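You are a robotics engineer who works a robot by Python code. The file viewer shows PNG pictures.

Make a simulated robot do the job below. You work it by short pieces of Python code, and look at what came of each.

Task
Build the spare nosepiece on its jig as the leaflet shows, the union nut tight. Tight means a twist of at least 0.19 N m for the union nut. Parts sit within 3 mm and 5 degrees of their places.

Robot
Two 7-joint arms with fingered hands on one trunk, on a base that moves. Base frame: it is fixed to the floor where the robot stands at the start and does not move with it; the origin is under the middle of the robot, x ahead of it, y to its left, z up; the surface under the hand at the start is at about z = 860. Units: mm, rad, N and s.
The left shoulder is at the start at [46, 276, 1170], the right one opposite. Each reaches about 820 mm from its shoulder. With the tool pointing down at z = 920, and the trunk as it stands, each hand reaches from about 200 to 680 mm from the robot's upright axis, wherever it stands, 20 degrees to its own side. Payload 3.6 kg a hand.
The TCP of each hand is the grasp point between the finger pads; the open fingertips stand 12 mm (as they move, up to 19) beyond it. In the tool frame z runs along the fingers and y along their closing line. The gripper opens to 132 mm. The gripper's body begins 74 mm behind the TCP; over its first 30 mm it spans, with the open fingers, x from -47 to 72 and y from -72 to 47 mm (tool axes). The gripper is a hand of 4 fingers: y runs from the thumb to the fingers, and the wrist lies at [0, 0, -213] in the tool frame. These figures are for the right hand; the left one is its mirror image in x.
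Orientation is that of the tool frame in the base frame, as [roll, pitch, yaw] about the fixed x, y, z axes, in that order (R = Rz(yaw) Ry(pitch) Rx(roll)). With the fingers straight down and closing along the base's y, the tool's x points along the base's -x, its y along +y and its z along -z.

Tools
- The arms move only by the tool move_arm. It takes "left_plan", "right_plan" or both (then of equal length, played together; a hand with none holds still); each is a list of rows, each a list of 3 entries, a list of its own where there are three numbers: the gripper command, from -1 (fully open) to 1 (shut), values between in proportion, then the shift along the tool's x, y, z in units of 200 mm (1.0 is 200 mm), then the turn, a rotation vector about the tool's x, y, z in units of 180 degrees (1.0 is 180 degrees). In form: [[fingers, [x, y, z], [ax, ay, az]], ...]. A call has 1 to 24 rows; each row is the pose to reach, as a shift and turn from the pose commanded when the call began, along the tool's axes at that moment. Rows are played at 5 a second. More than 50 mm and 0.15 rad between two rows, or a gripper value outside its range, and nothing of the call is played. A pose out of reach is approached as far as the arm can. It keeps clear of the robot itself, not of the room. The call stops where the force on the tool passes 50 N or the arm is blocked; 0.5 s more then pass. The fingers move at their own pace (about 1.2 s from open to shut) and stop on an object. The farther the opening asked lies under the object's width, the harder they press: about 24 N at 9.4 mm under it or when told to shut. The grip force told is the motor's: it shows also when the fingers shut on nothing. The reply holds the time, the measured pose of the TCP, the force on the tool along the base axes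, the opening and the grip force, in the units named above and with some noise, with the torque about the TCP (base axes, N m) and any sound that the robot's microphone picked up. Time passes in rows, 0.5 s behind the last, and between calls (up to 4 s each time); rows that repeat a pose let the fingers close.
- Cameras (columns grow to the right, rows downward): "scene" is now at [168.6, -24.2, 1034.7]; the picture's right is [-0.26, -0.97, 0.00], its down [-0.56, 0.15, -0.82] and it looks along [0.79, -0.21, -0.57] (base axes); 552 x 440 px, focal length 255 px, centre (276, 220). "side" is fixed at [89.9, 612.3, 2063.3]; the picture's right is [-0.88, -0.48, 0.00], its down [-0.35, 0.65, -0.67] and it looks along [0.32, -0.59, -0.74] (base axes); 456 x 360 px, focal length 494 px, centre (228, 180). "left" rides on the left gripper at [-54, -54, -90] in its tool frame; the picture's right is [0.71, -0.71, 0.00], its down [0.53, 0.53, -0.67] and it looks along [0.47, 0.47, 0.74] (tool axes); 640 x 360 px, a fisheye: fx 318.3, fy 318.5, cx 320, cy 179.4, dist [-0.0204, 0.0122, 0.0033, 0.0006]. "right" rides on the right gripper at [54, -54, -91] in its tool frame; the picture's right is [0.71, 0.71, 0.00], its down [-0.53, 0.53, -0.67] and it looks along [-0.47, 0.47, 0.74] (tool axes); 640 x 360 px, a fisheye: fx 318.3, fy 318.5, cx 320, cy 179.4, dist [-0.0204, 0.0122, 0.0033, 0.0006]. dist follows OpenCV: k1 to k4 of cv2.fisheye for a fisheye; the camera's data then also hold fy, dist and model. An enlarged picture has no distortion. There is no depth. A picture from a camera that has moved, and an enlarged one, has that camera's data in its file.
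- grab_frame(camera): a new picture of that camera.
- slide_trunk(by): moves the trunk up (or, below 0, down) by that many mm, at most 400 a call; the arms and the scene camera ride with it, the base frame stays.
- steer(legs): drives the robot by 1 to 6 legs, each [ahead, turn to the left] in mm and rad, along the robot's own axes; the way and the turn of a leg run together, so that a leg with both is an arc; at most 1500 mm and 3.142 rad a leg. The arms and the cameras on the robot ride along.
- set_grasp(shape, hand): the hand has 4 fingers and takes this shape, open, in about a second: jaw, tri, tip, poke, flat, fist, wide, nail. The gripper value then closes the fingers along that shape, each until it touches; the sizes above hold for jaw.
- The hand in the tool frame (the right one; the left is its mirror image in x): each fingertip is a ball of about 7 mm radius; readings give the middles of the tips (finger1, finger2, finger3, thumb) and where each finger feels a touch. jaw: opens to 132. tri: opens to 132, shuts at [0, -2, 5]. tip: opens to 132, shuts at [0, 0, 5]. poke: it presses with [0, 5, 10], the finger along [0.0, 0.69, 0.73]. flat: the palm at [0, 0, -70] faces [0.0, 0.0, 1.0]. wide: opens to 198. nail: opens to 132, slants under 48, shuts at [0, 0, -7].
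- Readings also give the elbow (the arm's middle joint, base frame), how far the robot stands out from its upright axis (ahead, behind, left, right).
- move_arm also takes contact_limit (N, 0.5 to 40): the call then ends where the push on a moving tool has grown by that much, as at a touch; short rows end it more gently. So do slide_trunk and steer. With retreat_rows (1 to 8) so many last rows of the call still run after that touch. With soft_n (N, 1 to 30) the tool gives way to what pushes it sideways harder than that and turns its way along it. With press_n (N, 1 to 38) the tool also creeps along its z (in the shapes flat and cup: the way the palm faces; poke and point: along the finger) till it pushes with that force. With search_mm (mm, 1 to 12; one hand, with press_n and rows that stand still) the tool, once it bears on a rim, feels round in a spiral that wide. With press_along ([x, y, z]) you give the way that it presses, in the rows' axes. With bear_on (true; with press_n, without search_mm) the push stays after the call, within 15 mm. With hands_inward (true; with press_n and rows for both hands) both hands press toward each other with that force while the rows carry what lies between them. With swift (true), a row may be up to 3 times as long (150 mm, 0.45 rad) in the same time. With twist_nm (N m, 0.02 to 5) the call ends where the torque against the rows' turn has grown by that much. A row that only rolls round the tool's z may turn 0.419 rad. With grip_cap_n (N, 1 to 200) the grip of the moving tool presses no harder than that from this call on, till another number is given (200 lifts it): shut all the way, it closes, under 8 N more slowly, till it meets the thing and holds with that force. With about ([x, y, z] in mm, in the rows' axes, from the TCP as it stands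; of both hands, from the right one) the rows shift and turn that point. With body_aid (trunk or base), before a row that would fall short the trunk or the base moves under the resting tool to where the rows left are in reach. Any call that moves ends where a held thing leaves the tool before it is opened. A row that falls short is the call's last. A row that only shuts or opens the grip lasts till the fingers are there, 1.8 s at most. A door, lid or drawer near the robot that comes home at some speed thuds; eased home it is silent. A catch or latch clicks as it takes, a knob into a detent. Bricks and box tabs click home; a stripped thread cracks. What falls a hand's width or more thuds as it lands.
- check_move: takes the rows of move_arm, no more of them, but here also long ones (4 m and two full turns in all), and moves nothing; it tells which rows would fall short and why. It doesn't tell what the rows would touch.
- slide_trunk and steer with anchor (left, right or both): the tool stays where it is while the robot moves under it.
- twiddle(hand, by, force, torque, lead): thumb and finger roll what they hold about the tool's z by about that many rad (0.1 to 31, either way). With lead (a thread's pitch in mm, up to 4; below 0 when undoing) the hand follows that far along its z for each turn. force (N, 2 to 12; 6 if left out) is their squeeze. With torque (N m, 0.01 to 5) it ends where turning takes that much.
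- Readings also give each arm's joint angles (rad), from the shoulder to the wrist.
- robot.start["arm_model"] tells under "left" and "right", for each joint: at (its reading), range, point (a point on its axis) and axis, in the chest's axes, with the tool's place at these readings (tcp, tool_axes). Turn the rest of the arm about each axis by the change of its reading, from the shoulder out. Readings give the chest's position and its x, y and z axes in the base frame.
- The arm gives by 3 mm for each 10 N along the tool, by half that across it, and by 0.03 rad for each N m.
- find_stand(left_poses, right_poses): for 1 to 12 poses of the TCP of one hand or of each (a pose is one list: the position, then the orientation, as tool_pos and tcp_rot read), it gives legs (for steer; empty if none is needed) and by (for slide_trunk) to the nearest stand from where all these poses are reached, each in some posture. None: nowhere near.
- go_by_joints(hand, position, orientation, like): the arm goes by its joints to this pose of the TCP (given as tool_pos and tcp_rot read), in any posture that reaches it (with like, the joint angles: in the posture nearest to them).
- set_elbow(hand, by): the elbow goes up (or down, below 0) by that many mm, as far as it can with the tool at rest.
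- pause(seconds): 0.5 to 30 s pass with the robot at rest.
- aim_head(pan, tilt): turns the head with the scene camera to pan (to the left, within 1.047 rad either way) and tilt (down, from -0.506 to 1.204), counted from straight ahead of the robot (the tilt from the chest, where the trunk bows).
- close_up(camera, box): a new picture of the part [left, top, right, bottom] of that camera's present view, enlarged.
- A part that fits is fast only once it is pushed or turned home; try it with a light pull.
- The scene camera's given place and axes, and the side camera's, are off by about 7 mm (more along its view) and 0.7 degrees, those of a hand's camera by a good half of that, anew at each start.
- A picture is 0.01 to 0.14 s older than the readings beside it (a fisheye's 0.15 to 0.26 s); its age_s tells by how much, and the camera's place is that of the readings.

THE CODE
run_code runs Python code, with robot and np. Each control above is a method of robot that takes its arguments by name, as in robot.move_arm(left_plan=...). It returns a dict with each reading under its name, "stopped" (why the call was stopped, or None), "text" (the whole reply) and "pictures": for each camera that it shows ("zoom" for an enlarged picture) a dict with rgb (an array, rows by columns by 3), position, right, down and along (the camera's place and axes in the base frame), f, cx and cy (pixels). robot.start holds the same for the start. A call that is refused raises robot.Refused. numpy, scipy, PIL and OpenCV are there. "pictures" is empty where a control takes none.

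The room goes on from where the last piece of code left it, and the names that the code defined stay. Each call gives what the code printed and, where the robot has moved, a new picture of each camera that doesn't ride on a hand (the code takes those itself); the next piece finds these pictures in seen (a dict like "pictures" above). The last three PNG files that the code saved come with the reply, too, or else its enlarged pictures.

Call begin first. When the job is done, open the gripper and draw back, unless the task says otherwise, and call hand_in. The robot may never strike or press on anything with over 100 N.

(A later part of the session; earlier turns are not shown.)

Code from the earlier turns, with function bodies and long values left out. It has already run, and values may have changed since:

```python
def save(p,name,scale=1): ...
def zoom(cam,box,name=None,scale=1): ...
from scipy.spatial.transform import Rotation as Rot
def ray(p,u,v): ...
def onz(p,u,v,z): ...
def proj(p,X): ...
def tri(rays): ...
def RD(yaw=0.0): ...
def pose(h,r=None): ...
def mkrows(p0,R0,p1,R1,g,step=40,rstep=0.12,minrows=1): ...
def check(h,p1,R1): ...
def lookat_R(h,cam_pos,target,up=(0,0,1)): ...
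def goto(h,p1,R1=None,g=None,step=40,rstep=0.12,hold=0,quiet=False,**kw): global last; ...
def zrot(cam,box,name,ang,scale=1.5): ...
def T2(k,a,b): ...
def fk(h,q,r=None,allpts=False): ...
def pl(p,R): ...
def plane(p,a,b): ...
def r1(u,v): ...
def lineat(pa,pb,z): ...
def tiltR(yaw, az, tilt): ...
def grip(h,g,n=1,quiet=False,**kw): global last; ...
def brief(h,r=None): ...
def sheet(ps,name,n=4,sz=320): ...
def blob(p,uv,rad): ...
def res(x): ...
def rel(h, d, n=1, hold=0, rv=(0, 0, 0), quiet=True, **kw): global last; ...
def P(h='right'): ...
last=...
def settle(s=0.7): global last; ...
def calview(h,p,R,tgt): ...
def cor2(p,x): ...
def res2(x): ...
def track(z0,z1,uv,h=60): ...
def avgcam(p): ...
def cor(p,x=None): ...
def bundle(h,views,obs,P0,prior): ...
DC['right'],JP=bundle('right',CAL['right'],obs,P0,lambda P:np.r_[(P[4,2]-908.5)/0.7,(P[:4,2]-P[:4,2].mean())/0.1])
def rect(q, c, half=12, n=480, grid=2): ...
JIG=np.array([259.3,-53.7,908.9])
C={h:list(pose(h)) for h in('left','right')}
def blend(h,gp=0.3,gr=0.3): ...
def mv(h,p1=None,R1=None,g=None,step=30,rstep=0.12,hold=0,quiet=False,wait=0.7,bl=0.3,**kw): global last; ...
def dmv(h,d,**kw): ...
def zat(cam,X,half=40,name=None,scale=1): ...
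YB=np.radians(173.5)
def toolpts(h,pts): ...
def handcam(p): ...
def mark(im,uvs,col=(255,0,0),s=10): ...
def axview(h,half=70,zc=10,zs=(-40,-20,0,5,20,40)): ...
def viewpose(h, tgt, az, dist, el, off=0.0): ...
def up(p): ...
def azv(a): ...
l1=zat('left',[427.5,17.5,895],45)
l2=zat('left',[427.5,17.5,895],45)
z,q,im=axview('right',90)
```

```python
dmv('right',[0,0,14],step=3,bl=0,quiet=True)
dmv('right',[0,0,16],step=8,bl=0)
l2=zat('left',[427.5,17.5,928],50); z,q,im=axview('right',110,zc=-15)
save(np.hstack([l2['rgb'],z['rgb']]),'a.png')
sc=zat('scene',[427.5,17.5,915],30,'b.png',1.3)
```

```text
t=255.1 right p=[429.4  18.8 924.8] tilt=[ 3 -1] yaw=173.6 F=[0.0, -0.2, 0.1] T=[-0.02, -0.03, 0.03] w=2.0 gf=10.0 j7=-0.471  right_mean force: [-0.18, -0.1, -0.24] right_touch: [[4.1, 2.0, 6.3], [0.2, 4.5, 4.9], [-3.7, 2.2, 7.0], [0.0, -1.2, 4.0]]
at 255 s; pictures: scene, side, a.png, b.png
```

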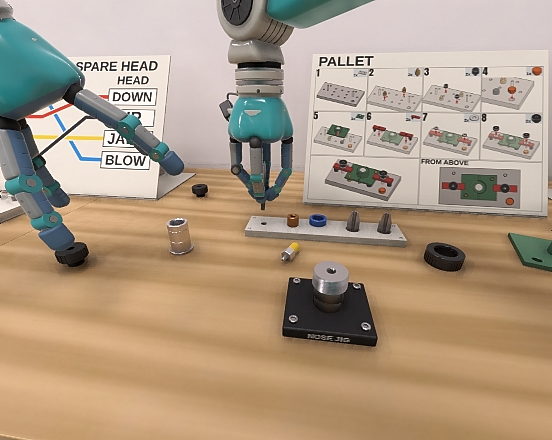

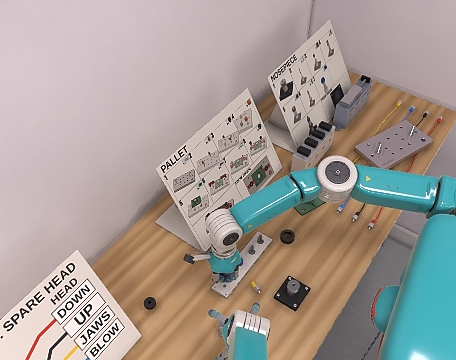

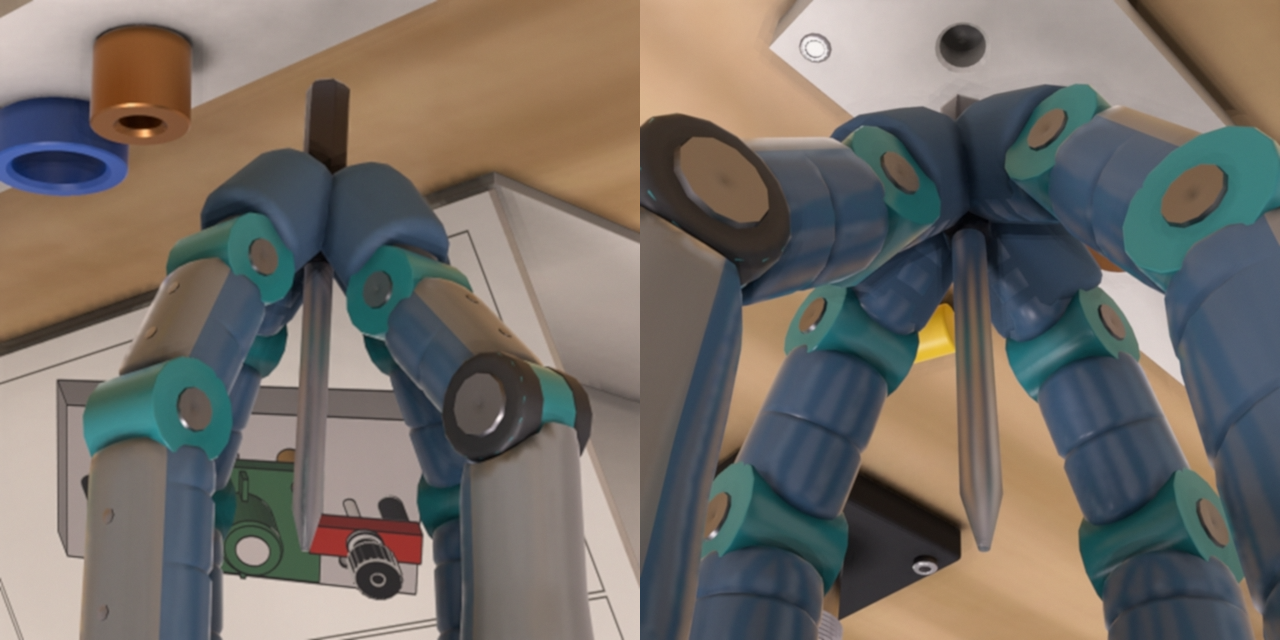

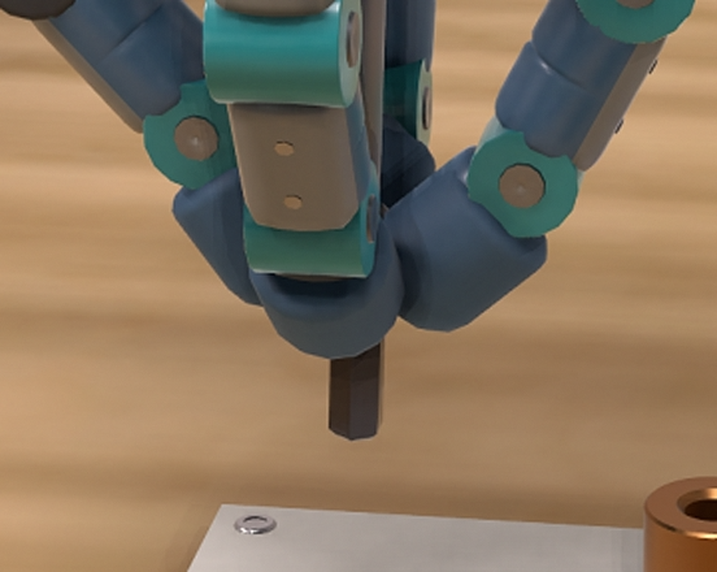

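```python
def linedir(pl1,pl2):
    d=np.cross(pl1[0],pl2[0]); d/=np.linalg.norm(d); return d if d[2]>0 else -d
def rot_to(a,b):
    v=np.cross(a,b); s=np.linalg.norm(v); return Rot.from_rotvec(v/s*np.arcsin(min(1,s))).as_matrix() if s>1e-9 else np.eye(3)
d=linedir(plane(l2,(328,87),(305,552)),plane(cor(z),(329,232),(344,548))); print(d*1000)
print('check on upright bit', linedir(plane(l1,(319,505),(308,62)),plane(cor(z),(329,232),(329,548)))*1000, plane(l1,(319,505),(308,62))[0])
Rb=rot_to(d,np.array([0,0,1.]))@C['right'][1]
dmv('right',[-20,0,50],R1=Rb,step=20,quiet=True)
mv('right',[259.3,-52,965],step=25)
pL,RL=viewpose('left',[259.3,-53.7,930],-96.5,300,12)
print(pL,RL[:,2],check('left',pL,RL))
```

```text
[-28.43 -47.53 998.47]
check on upright bit [  6.02  22.62 999.73] [ 0.78  0.63 -0.02]
t=259.5 right p=[257.5 -49.7 964.4] tilt=[-28 -50] yaw=173.7 F=[0.4, 0.5, 0.8] T=[0.01, 0.04, 0.0] w=1.7 gf=10.0 j7=0.122  right_mean force: [-0.22, 0.14, -0.19] right_touch: [[4.1, 1.2, 6.2], [-0.1, 4.3, 5.0], [-4.1, 1.4, 6.0], [0.7, -2.0, 4.9]]
[279.46 123.2  964.17] [-0.07 -0.59 -0.81] every row is in reach
left fingertips at the last pose, as now bent (base frame): [[233.0, 168.0, 930.0], [223.0, 85.0, 992.0], [326.0, 74.0, 991.0], [335.0, 156.0, 930.0]]
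at 260 s; pictures: scene, side
```

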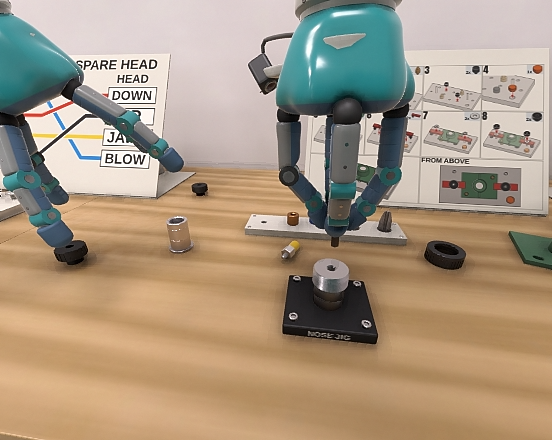

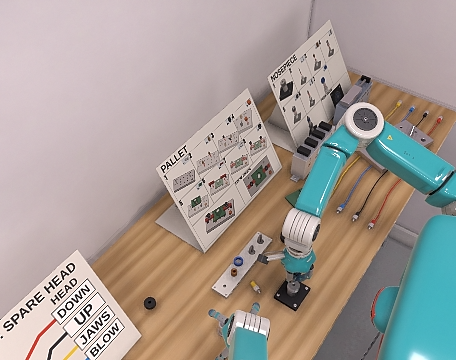

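```python
mv('left',pL+[0,15,8],RL,step=15)
def circ(c,r,n=48): 
    t=np.linspace(0,2*np.pi,n,endpoint=False); return np.array(c,float)+np.stack([r*np.cos(t),r*np.sin(t),0*t],1)
l3=zat('left',JIG+[0,0,-8],60); save(up(l3),'a.png',1.6)
s3=zat('scene',JIG+[0,0,-5],65,'b.png',1.6)
print(640-proj(cor(l3),JP)); print(proj(s3,JP))
```

```text
t=262.1 left p=[280.6 139.3 974.6] tilt=[ -70 -589] yaw=122.0 F=[-0.3, 0.5, 0.4] T=[0.02, 0.03, 0.01] w=131.3 gf=0.0 j7=1.401  left_mean force: [-0.3, 0.27, 0.27]
[[438.96 380.42]
 [461.75 499.32]
 [204.52 381.5 ]
 [180.46 499.15]
 [320.57 271.55]]
[[426.56 430.18]
 [119.75 398.76]
 [387.57 263.7 ]
 [134.03 241.45]
 [278.32 200.7 ]]
at 262 s; pictures: scene, side, a.png, b.png
```

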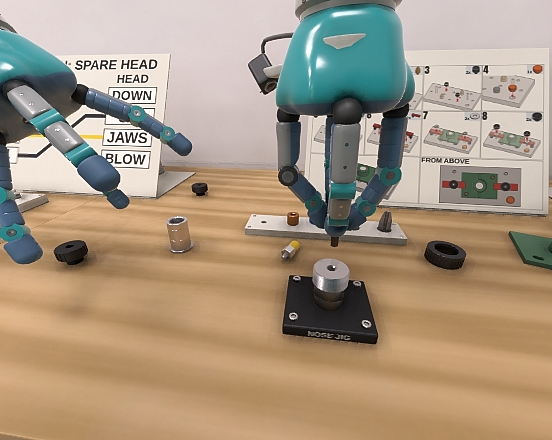

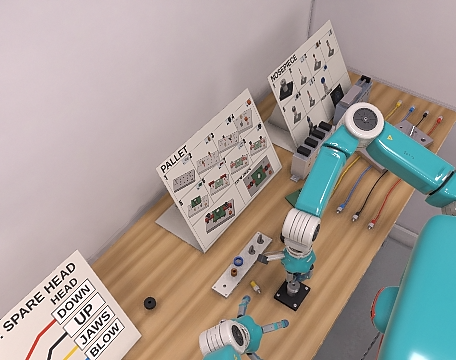

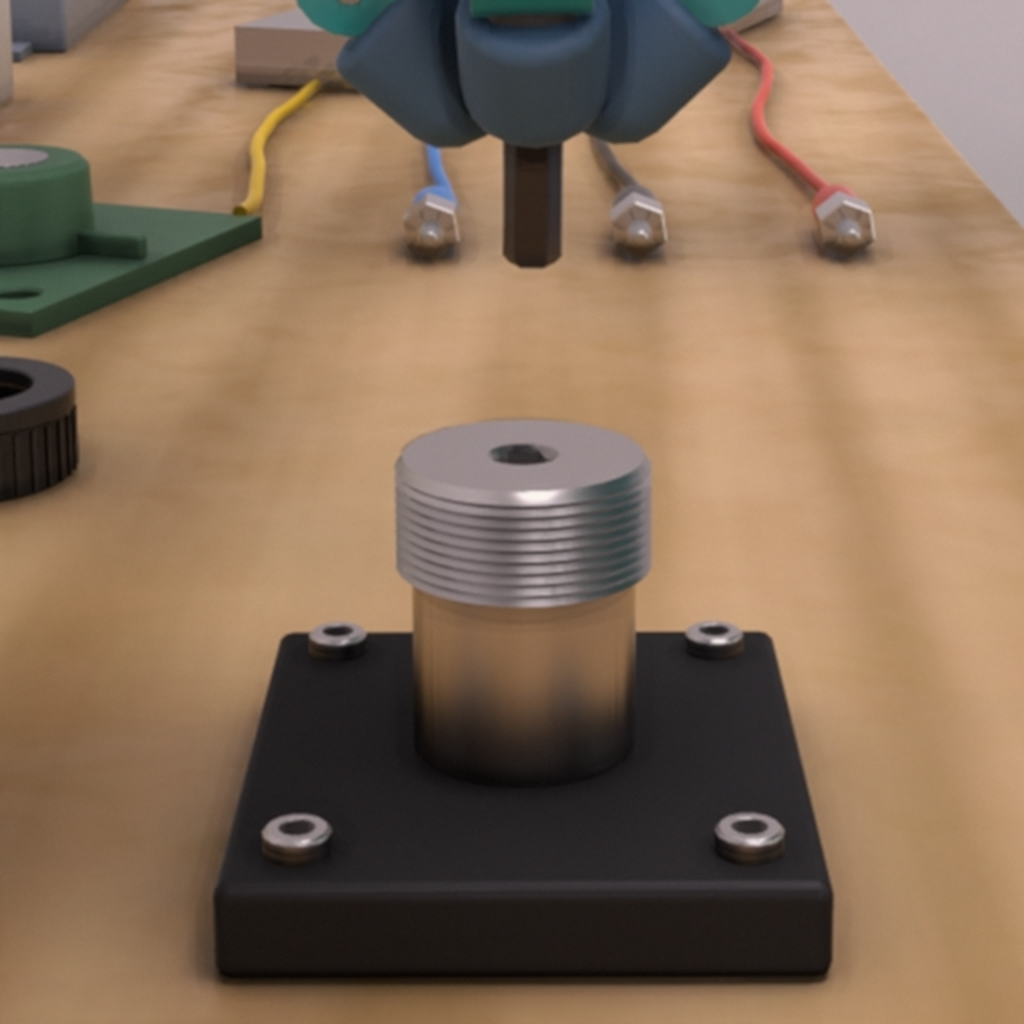

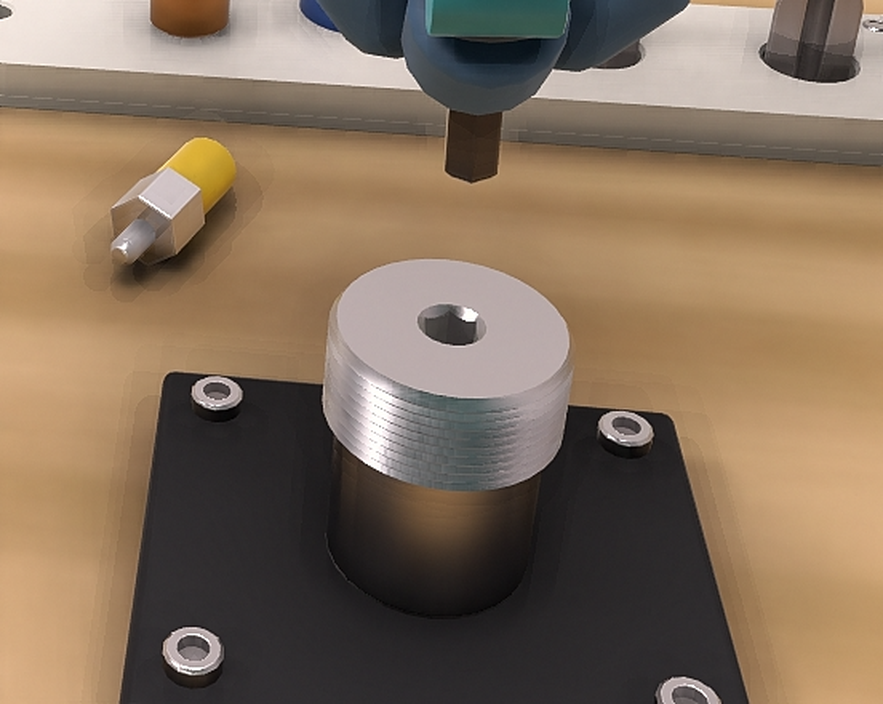

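```python
def anchor(p,uv,X):
    q=dict(p); o,d=ray(q,*uv); X=np.array(X,float); q['position']=o+(X-(o+d*((X-o)@d))); return q
def U(u,v,s=1): return (640-u/s,640-v/s)   # from the upright-turned hand picture
def S(u,v,s=1): return (u/s,v/s)
ql=anchor(l3,U(523,454,1.6),JIG); qs=anchor(s3,S(452,324,1.6),JIG)
print(640*1.6-proj(ql,JP)*1.6, proj(qs,JP)*1.6)
Xb,e=tri([ray(ql,*U(532.5,261,1.6)),ray(qs,*S(471,173,1.6))]); print(Xb,e,Xb-JIG)
print('axis',linedir(plane(ql,U(532.3,250,1.6),U(533,148,1.6)),plane(qs,S(471,170,1.6),S(474.2,114,1.6)))*1000)
dmv('right',JIG+[0,0,4]-Xb,step=6,bl=0)
l4=zat('left',JIG+[0,0,10],28); s4=zat('scene',JIG+[0,0,8],40)
save(up(l4),'a.png');save(s4,'b.png',1.4)
```

```text
[[710.93 625.88]
 [749.13 819.51]
 [336.02 627.61]
 [299.32 819.24]
 [522.61 453.78]] [[689.95 691.3 ]
 [198.28 640.86]
 [626.2  424.15]
 [220.02 388.46]
 [452.12 323.58]]
[258.08 -53.61 933.31] [0.18785255580932902, 0.18785255580907254] [-1.22  0.09 24.41]
axis [  1.13  50.13 998.74]
t=264.1 right p=[260.7 -51.  944.7] tilt=[-28 -50] yaw=173.7 F=[-0.1, 1.4, -0.3] T=[0.0, 0.0, -0.01] w=2.3 gf=9.7 j7=0.127  right_mean force: [-0.32, -0.11, -0.1] right_touch: [[4.9, 1.4, 6.4], [-0.7, 4.3, 5.1], [-4.2, 0.0, 5.7], [0.6, -2.0, 4.4]]
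at 264 s; pictures: scene, side, a.png, b.png
```

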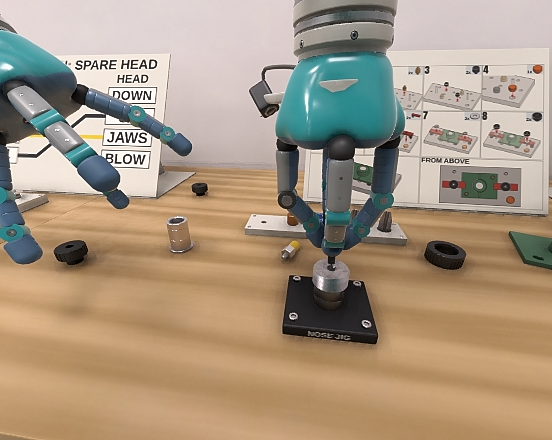

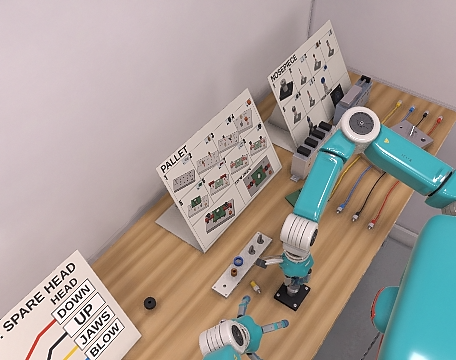

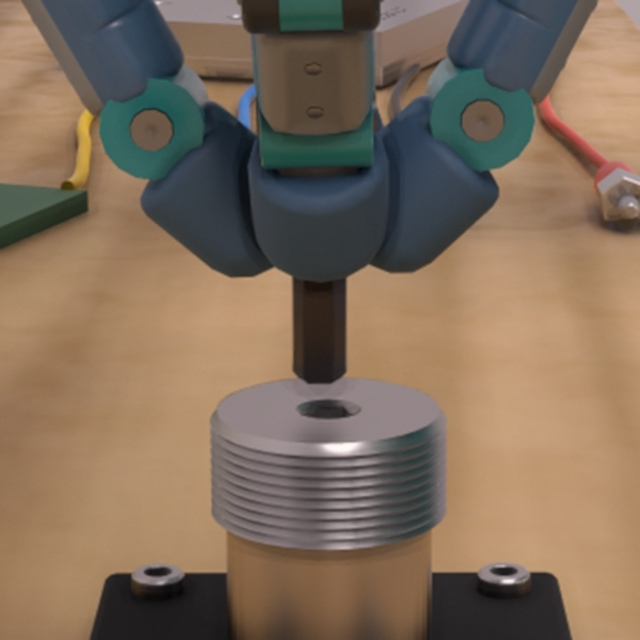

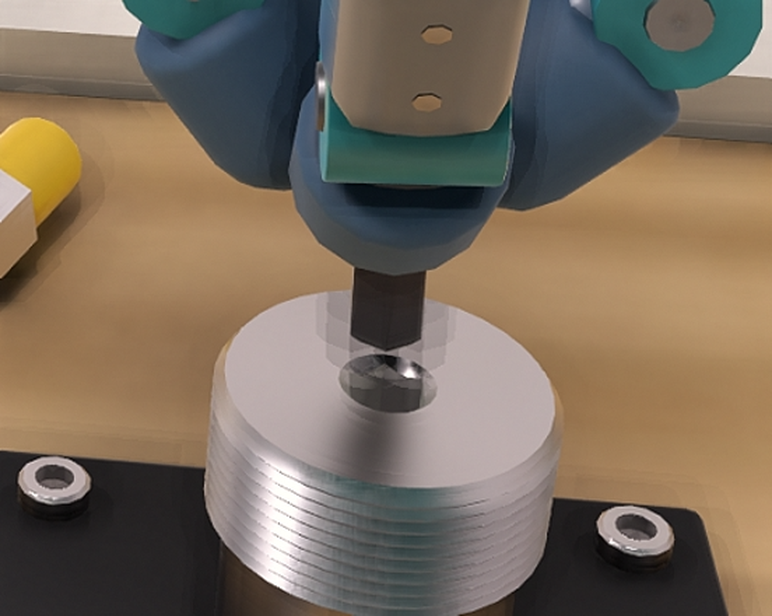

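```python
z,q,im=axview('right',110,zc=-15); save(z,'a.png')
ql=anchor(l4,U(329,409),JIG); qs=anchor(s4,S(388,383,1.4),JIG)
Xb,e=tri([ray(ql,*U(320.3,377)),ray(qs,*S(386,335,1.4))]); print(Xb-JIG,e)
print(plane(qs,S(386,335,1.4),S(390,269,1.4))[0],plane(ql,U(320.3,370),U(320,282))[0])
```

```text
[1.21 0.39 4.61] [0.038931090721601586, 0.03893109072162663]
[-0.21 -0.98  0.04] [-0.99  0.11  0.  ]
at 264 s; pictures: a.png
```

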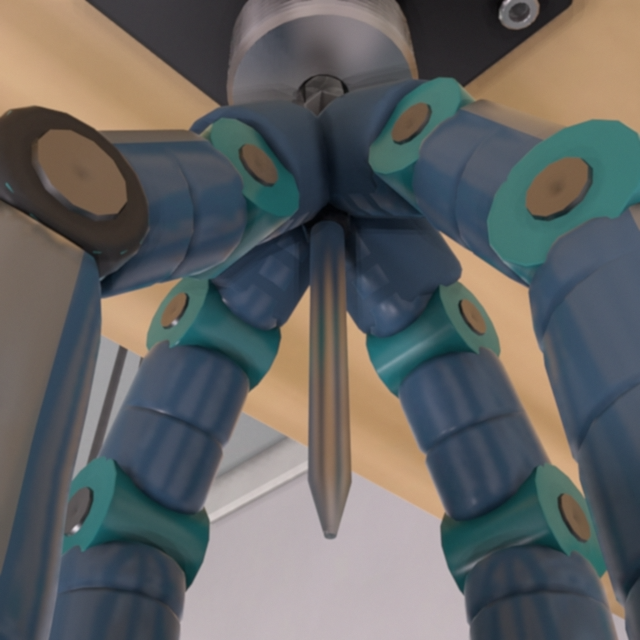

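```python
d=linedir(plane(ql,U(320.3,370),U(320,282)),plane(cor(z),(328,224),(330,535))); print(d*1000)
def realign(h,Xp,d,Xnew,**kw):
    # turn so that direction d becomes vertical and move the carried point Xp to Xnew
    D=rot_to(d,np.array([0,0,1.])); p,R=C[h]
    return mv(h,np.array(Xnew)+D@(p-Xp),D@R,**kw)
realign('right',Xb,d,JIG+[0,0,2.5],rstep=0.02,step=2,bl=0)
l4=zat('left',JIG+[0,0,10],28); s4=zat('scene',JIG+[0,0,8],40); z,q,im=axview('right',110,zc=-15)
save(np.hstack([up(l4),z['rgb']]),'a.png');save(s4,'b.png',1.4)
```

```text
[  8.19  39.68 999.18]
t=265.9 right p=[259.5 -52.7 942.2] tilt=[-22 -12] yaw=173.7 F=[-1.3, 0.1, 0.0] T=[0.02, 0.01, -0.02] w=2.3 gf=11.1 j7=0.138  right_mean force: [-0.06, -0.26, 0.07] right_touch: [[3.9, 0.7, 5.7], [-0.4, 3.3, 5.0], [-4.6, 1.0, 5.8], [0.0, -2.4, 4.2]]
at 266 s; pictures: scene, side, a.png, b.png
```

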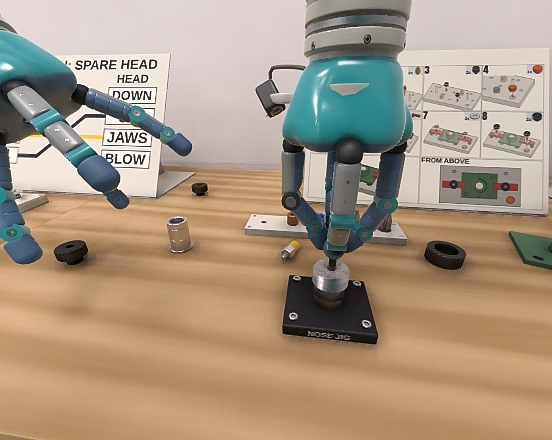

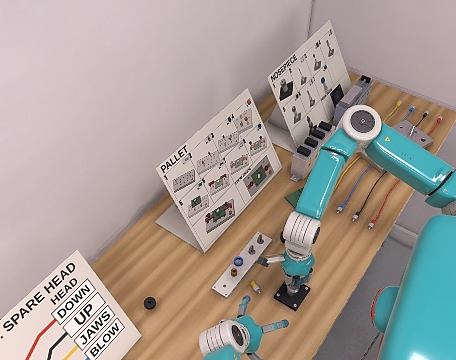

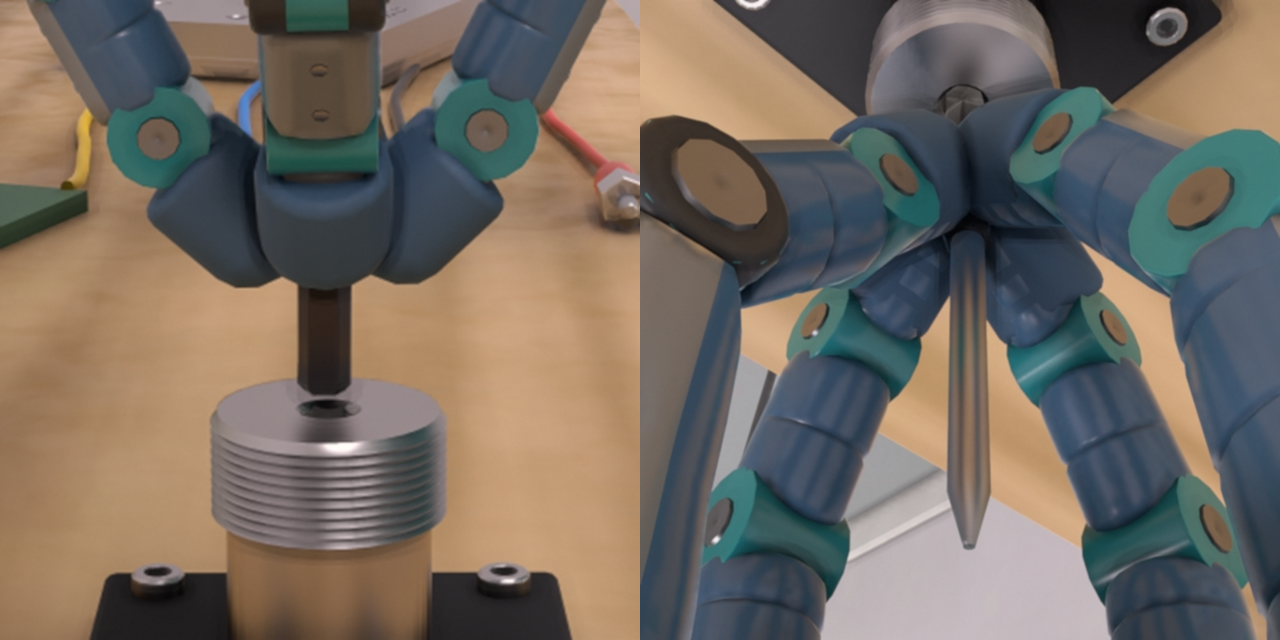

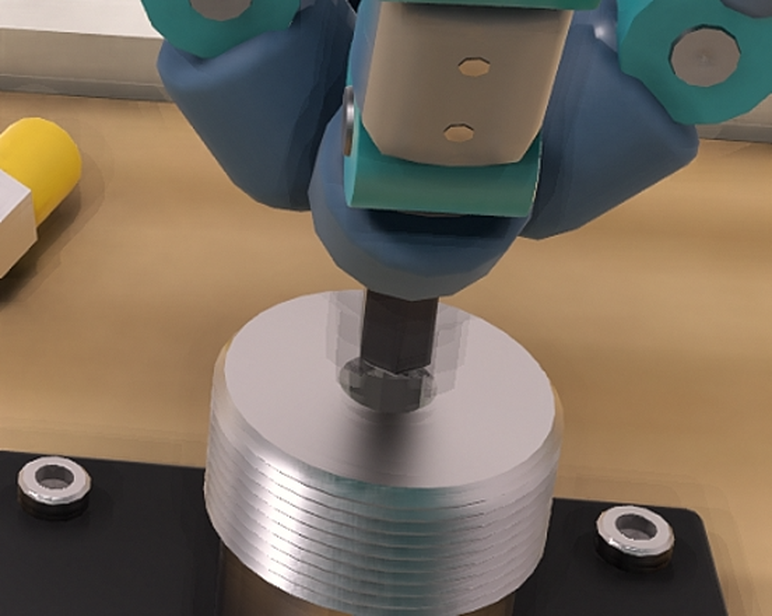

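```python
dmv('right',[-0.65,0.55,0],bl=0,quiet=True)
z0=C['right'][0][2]
st=dmv('right',[0,0,-14],step=0.7,contact_limit=3,bl=0)
print('went',z0-C['right'][0][2])
l4=zat('left',JIG+[0,0,10],28); s4=zat('scene',JIG+[0,0,8],40); z,q,im=axview('right',110,zc=-15)
save(np.hstack([up(l4),z['rgb']]),'a.png');save(s4,'b.png',1.4)
```

```text
t=272.7 right p=[259.1 -52.5 928.5] tilt=[-22 -12] yaw=173.7 F=[0.9, 0.3, 0.2] T=[0.03, 0.02, -0.01] w=2.8 gf=9.7 j7=0.15  right_mean force: [0.94, 0.76, 0.07] right_touch: [[4.1, 0.9, 6.5], [0.5, 4.2, 4.6], [-3.9, 0.9, 5.8], [-0.1, -1.5, 3.6]]
went 14.0
at 273 s; pictures: scene, side, a.png, b.png
```

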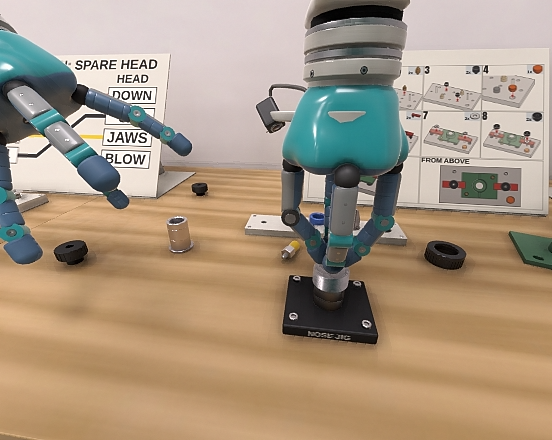

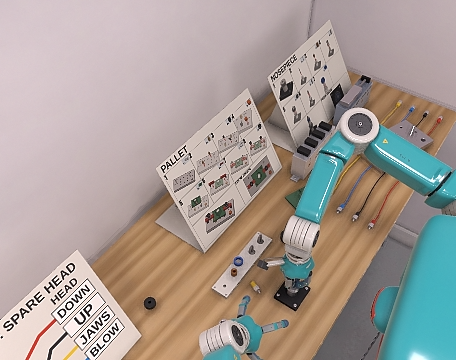

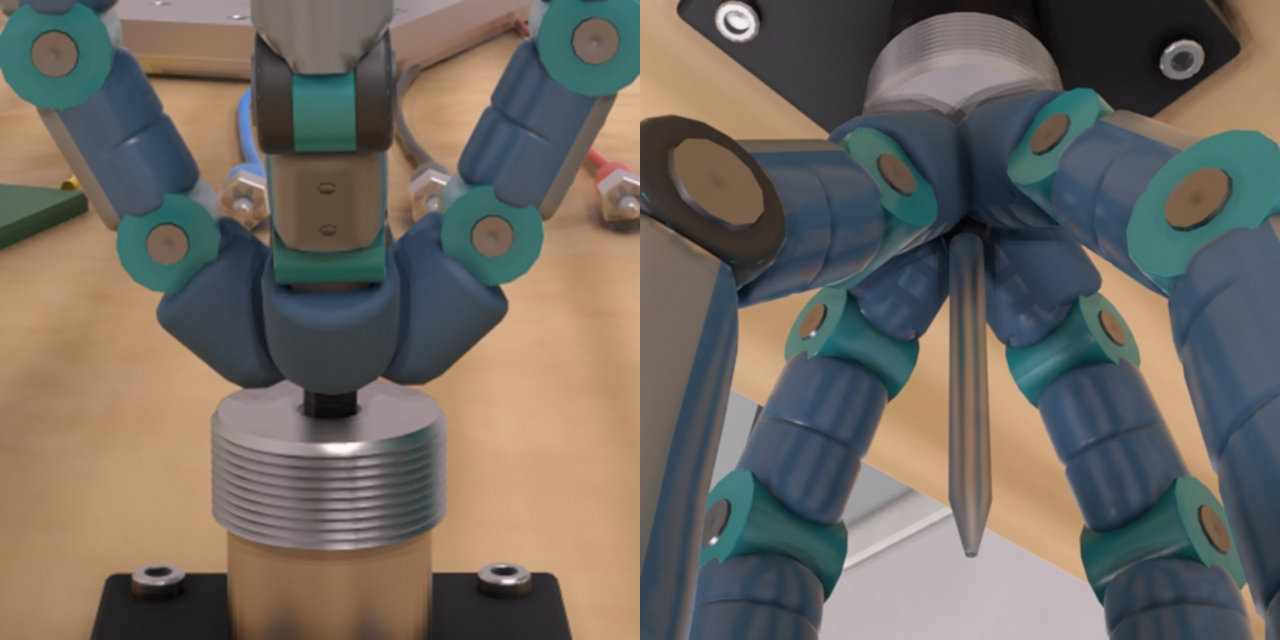

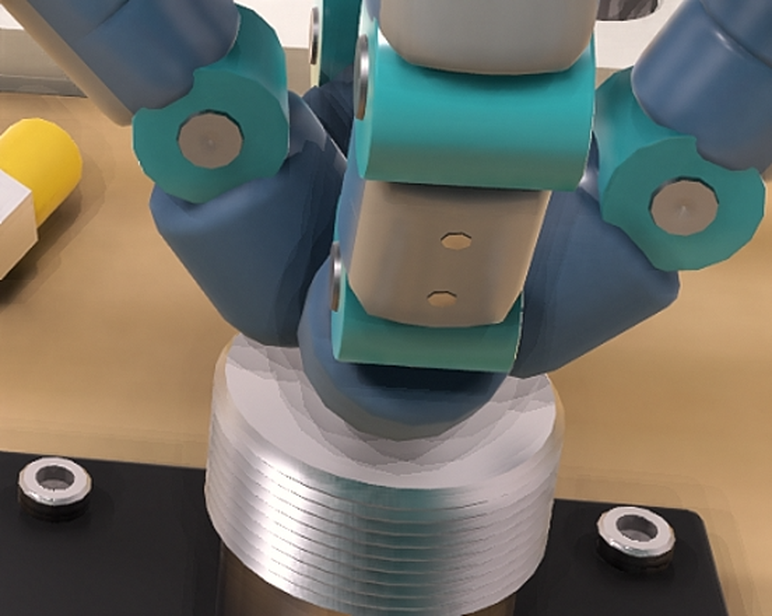

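```python
z0=C['right'][0][2]
st=dmv('right',[0.3,0.2,-3],step=0.4,contact_limit=3,bl=0)
print('went',z0-C['right'][0][2])
l4=zat('left',JIG+[0,0,10],28); z,q,im=axview('right',110,zc=-15)
save(np.hstack([up(l4),z['rgb']]),'a.png')
```

```text
t=275.5 right p=[259.4 -52.5 926.3] tilt=[-22 -12] yaw=173.7 F=[0.7, 0.2, 2.4] T=[-0.01, -0.02, 0.0] w=2.5 gf=10.0 j7=0.152  right_mean force: [0.49, 0.11, 1.82] right_touch: [[4.0, 0.6, 5.5], [0.4, 4.9, 4.9], [-3.1, 0.8, 5.6], [-0.1, -1.6, 3.9]]
went 3.0
at 276 s; pictures: scene, side, a.png
```

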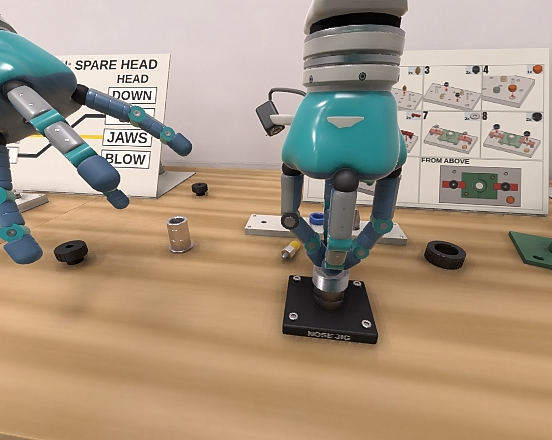

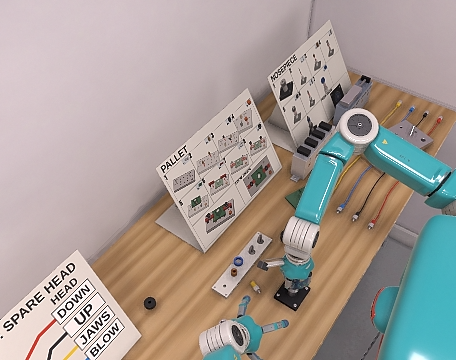

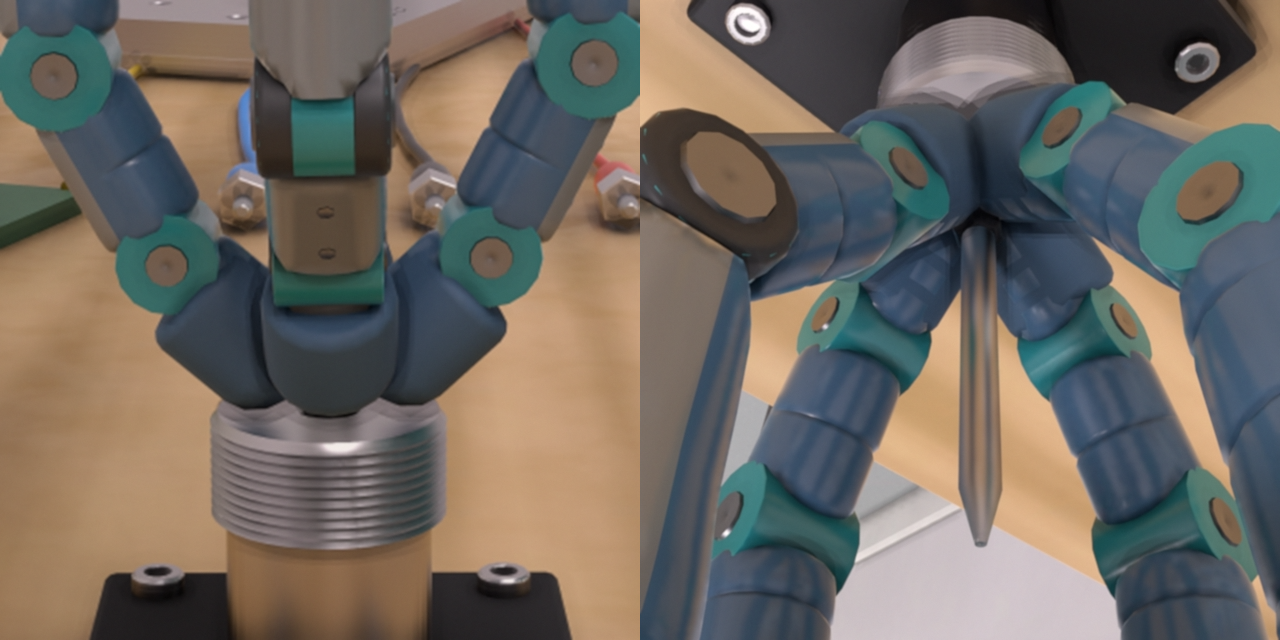

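```python
mv('right',g=0.74,hold=3,bl=0,quiet=True)
dmv('right',[0,0,8],step=4,bl=0)
l4=zat('left',JIG+[0,0,10],28); z,q,im=axview('right',110,zc=-5)
save(np.hstack([up(l4),im]),'a.png')
```

```text
t=279.5 right p=[258.8 -51.5 933.6] tilt=[-22 -12] yaw=173.7 F=[0.7, 0.7, -0.2] T=[-0.03, 0.0, 0.0] w=17.3 gf=0.2 j7=0.147  right_mean force: [0.21, 0.1, -0.04]
at 280 s; pictures: scene, side, a.png
```

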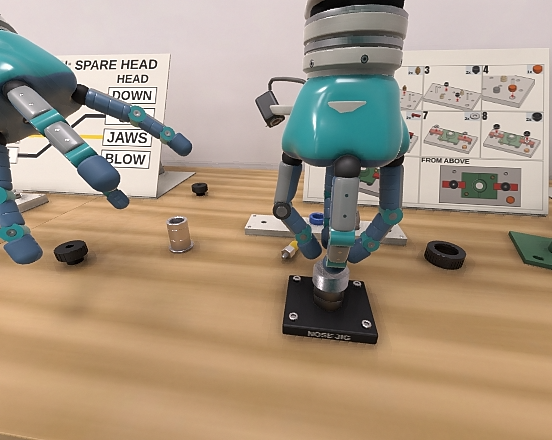

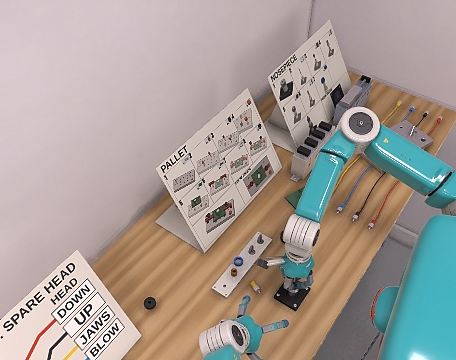

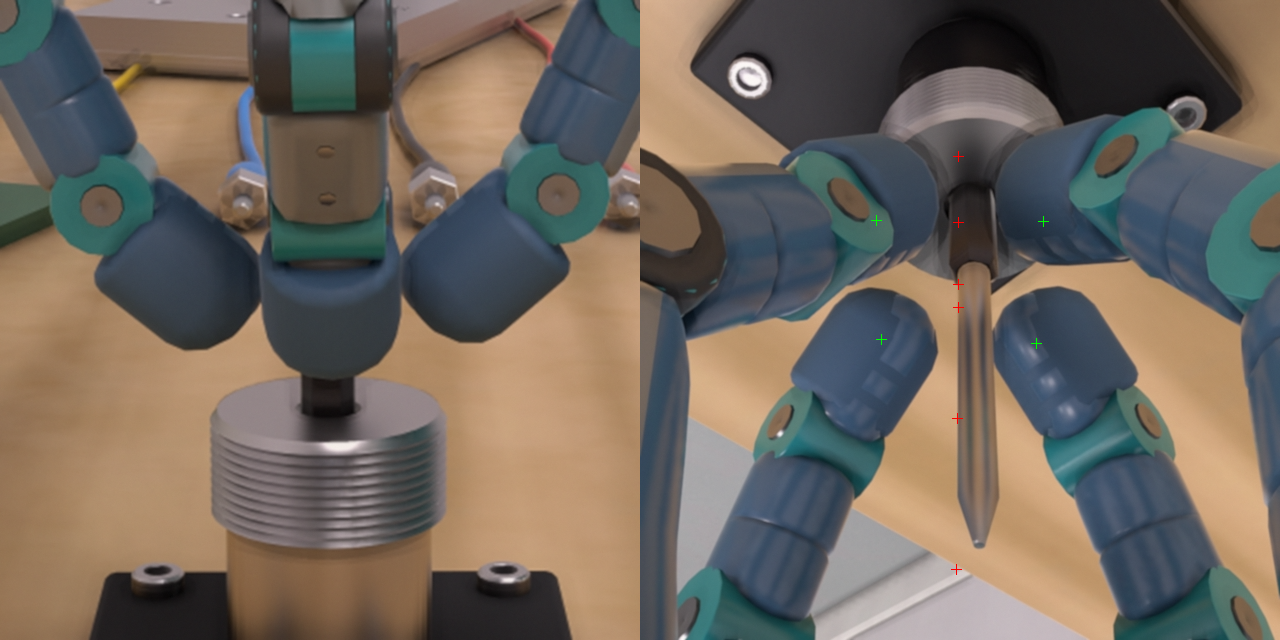

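```python
dmv('right',[0,0,-4.5],step=4,bl=0,quiet=True)
mv('right',g=1,hold=3,bl=0,grip_cap_n=14)
l4=zat('left',JIG+[0,0,10],28)
st=dmv('right',[0,0,-3],step=0.4,contact_limit=6,bl=0)
l5=zat('left',JIG+[0,0,10],28)
save(np.hstack([up(l4),up(l5)]),'a.png')
```

```text
t=283.1 right p=[258.6 -53.  929.5] tilt=[-23 -14] yaw=173.7 F=[0.7, 0.0, 0.6] T=[0.01, -0.05, 0.0] w=3.6 gf=9.5 j7=0.15  right_mean force: [0.61, -0.8, -0.04] right_touch: [[4.8, 1.0, 4.3], [0.7, 3.4, 5.2], [-3.1, 0.0, 5.2], [-0.1, -2.9, 3.5]]
t=285.9 right p=[258.9 -52.4 927.1] tilt=[-21 -14] yaw=173.7 F=[0.0, -2.0, 3.4] T=[0.01, -0.02, 0.01] w=3.5 gf=13.8 j7=0.152  right_mean force: [0.59, -1.58, 3.88] right_touch: [[4.1, 1.2, 4.1], [-0.2, 4.5, 5.3], [-3.0, 1.5, 3.5], [-0.2, -1.9, 4.1]]
at 286 s; pictures: scene, side, a.png
```

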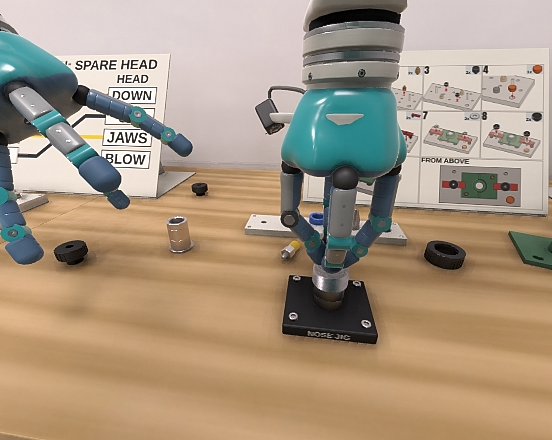

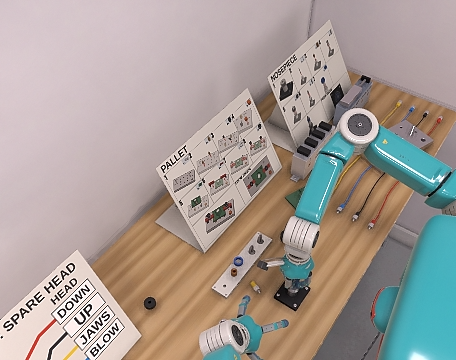

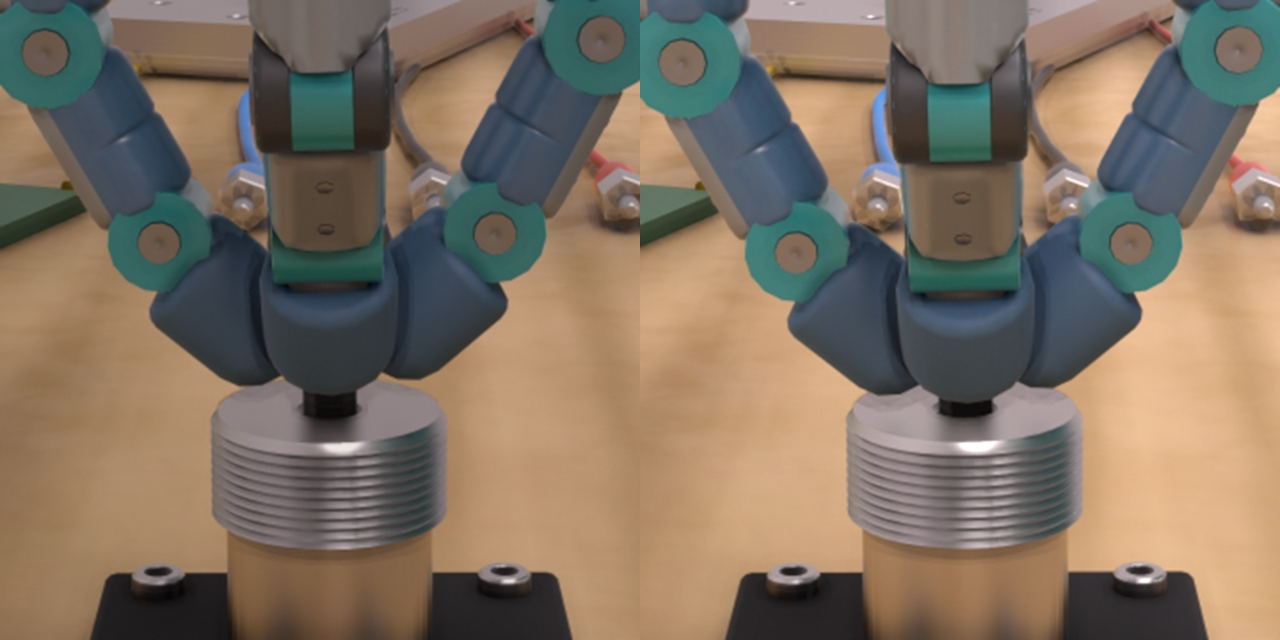

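```python
dmv('right',[0,0,1.5],bl=0,quiet=True,wait=0)
mv('right',g=0.45,hold=3,bl=0,quiet=True)
mv('right',[259.3,-53.7,1010],RD(YB),step=10,rstep=0.01)
l5=zat('left',JIG+[0,0,25],50); s5=zat('scene',JIG+[0,0,25],70)
save(up(l5),'a.png'); save(s5,'b.png',1.4)
```

```text
t=291.9 right p=[ 260.8  -53.8 1010.2] tilt=[ 2 -1] yaw=173.2 F=[0.2, -0.1, 0.5] T=[0.04, 0.01, 0.01] w=36.6 gf=0.1 j7=0.115  right_mean force: [-0.23, 0.19, 0.04]
at 292 s; pictures: scene, side, a.png, b.png
```

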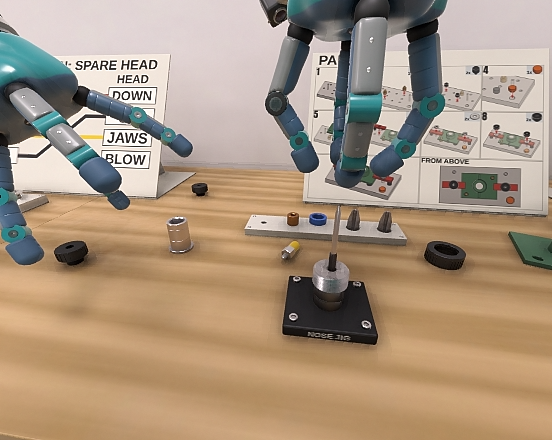

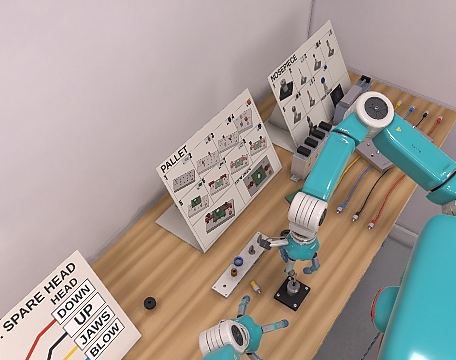

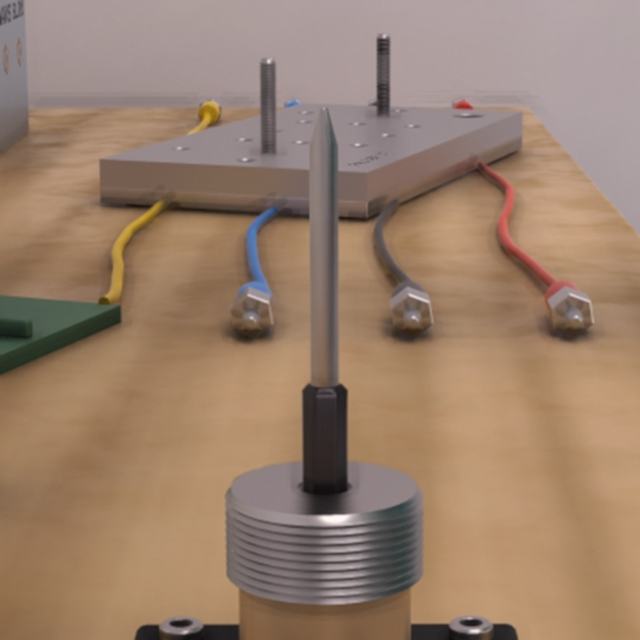

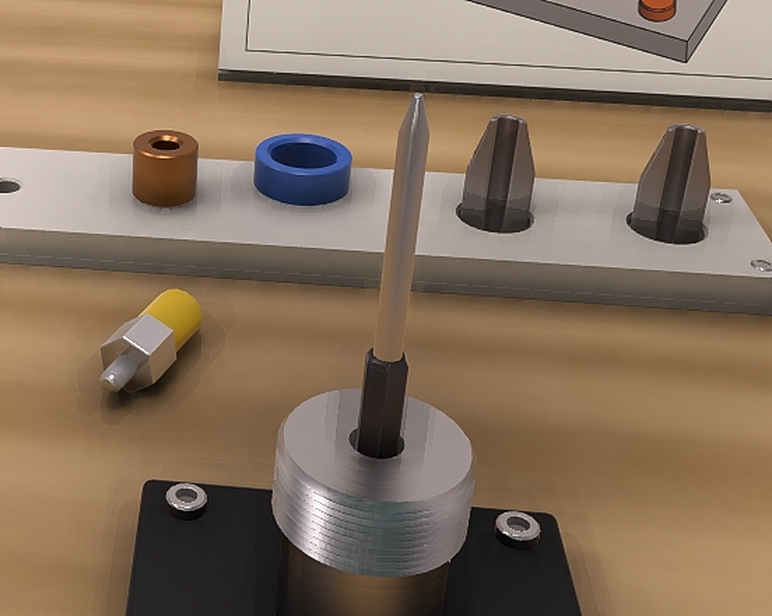

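```python
ql=anchor(l5,U(325,487),JIG); qs=anchor(s5,S(377,441,1.4),JIG)
TIP,e=tri([ray(ql,*U(324,108)),ray(qs,*S(419,94,1.4))]); print(TIP-JIG,e)
print(tri([ray(ql,*U(325,386)),ray(qs,*S(387,355,1.4))])[0]-JIG)
YD=np.radians(38.5)
BUSH=np.array([422.7,-27.6,886.8])
mv('right',[330,-50,1010],RD(2.0),step=20,quiet=True,wait=0)
mv('right',[422.7,-27.6,935],RD(YD+np.pi/2),g=0.3,step=20)
b1=zat('right',BUSH,45)
mv('right',[422.7,-27.6,935],RD(YD),step=20)
b2=zat('right',BUSH,45)
save(np.hstack([rect(cor(b1),BUSH,14,560),rect(cor(b2),BUSH,14,560)]),'a.png')
```

```text
[ 0.27 -0.32 61.07] [0.2721943306643575, 0.2721943306642533]
[ 0.01 -0.01 16.68]
t=296.5 right p=[422.5 -27.5 934.2] tilt=[4 3] yaw=128.4 F=[-0.1, 0.5, 0.5] T=[0.02, -0.01, 0.0] w=46.5 gf=0.0 j7=0.361  right_mean force: [-0.16, -0.22, -0.02]
t=300.4 right p=[424.4 -27.2 936.2] tilt=[-4  3] yaw=38.7 F=[0.7, -0.7, 0.1] T=[0.0, 0.0, 0.01] w=46.5 gf=0.0 j7=1.866  right_mean force: [-0.06, 0.2, 0.01]
at 300 s; pictures: scene, side, a.png
```

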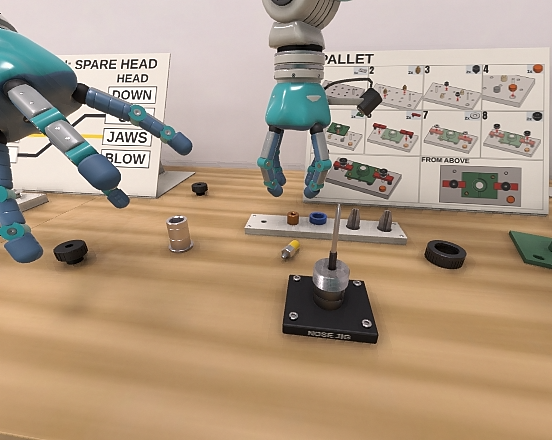

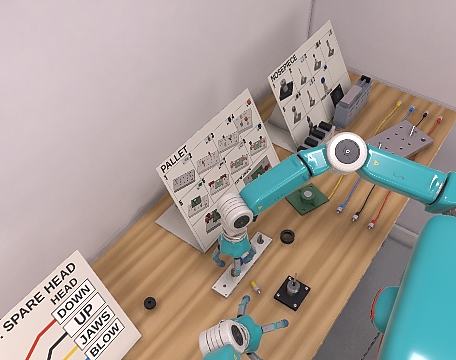

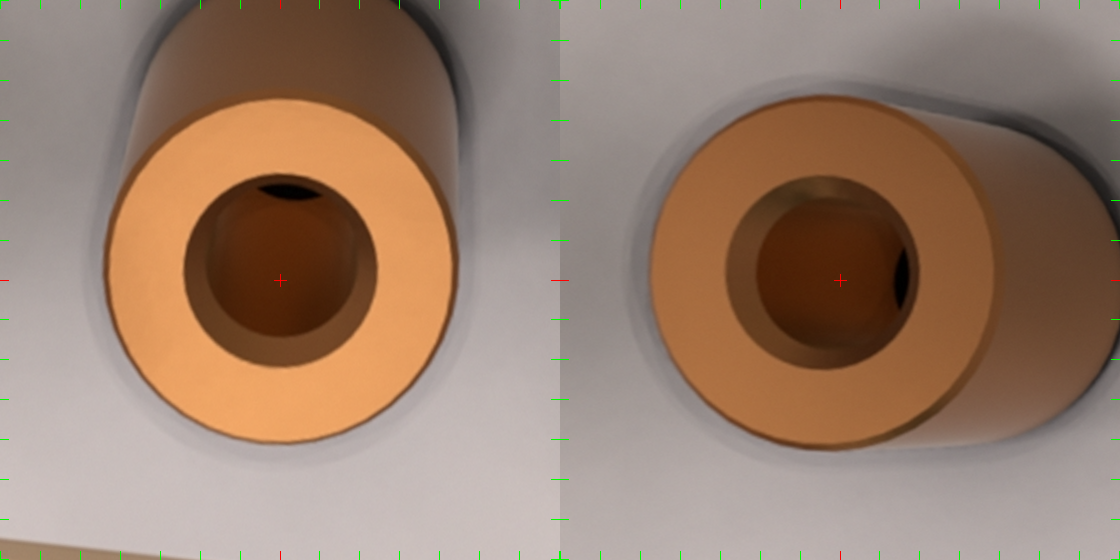

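```python
mv('right',[423.1,-27.3,912],RD(YD),g=0.57,step=10,quiet=True)
mv('right',[423.1,-27.3,889],RD(YD),step=3,contact_limit=3,bl=0)
z,q,im=axview('right',90); sc=zat('scene',[423,-27.5,885],30,'b.png',1.3); save(im,'a.png')
```

```text
t=304.8 right p=[423.  -26.9 888.6] tilt=[-4  3] yaw=38.7 F=[-0.2, 0.0, -0.3] T=[0.03, 0.02, 0.02] w=29.1 gf=0.1 j7=1.873  right_mean force: [0.33, -0.18, 0.17]
at 305 s; pictures: scene, side, b.png, a.png
```

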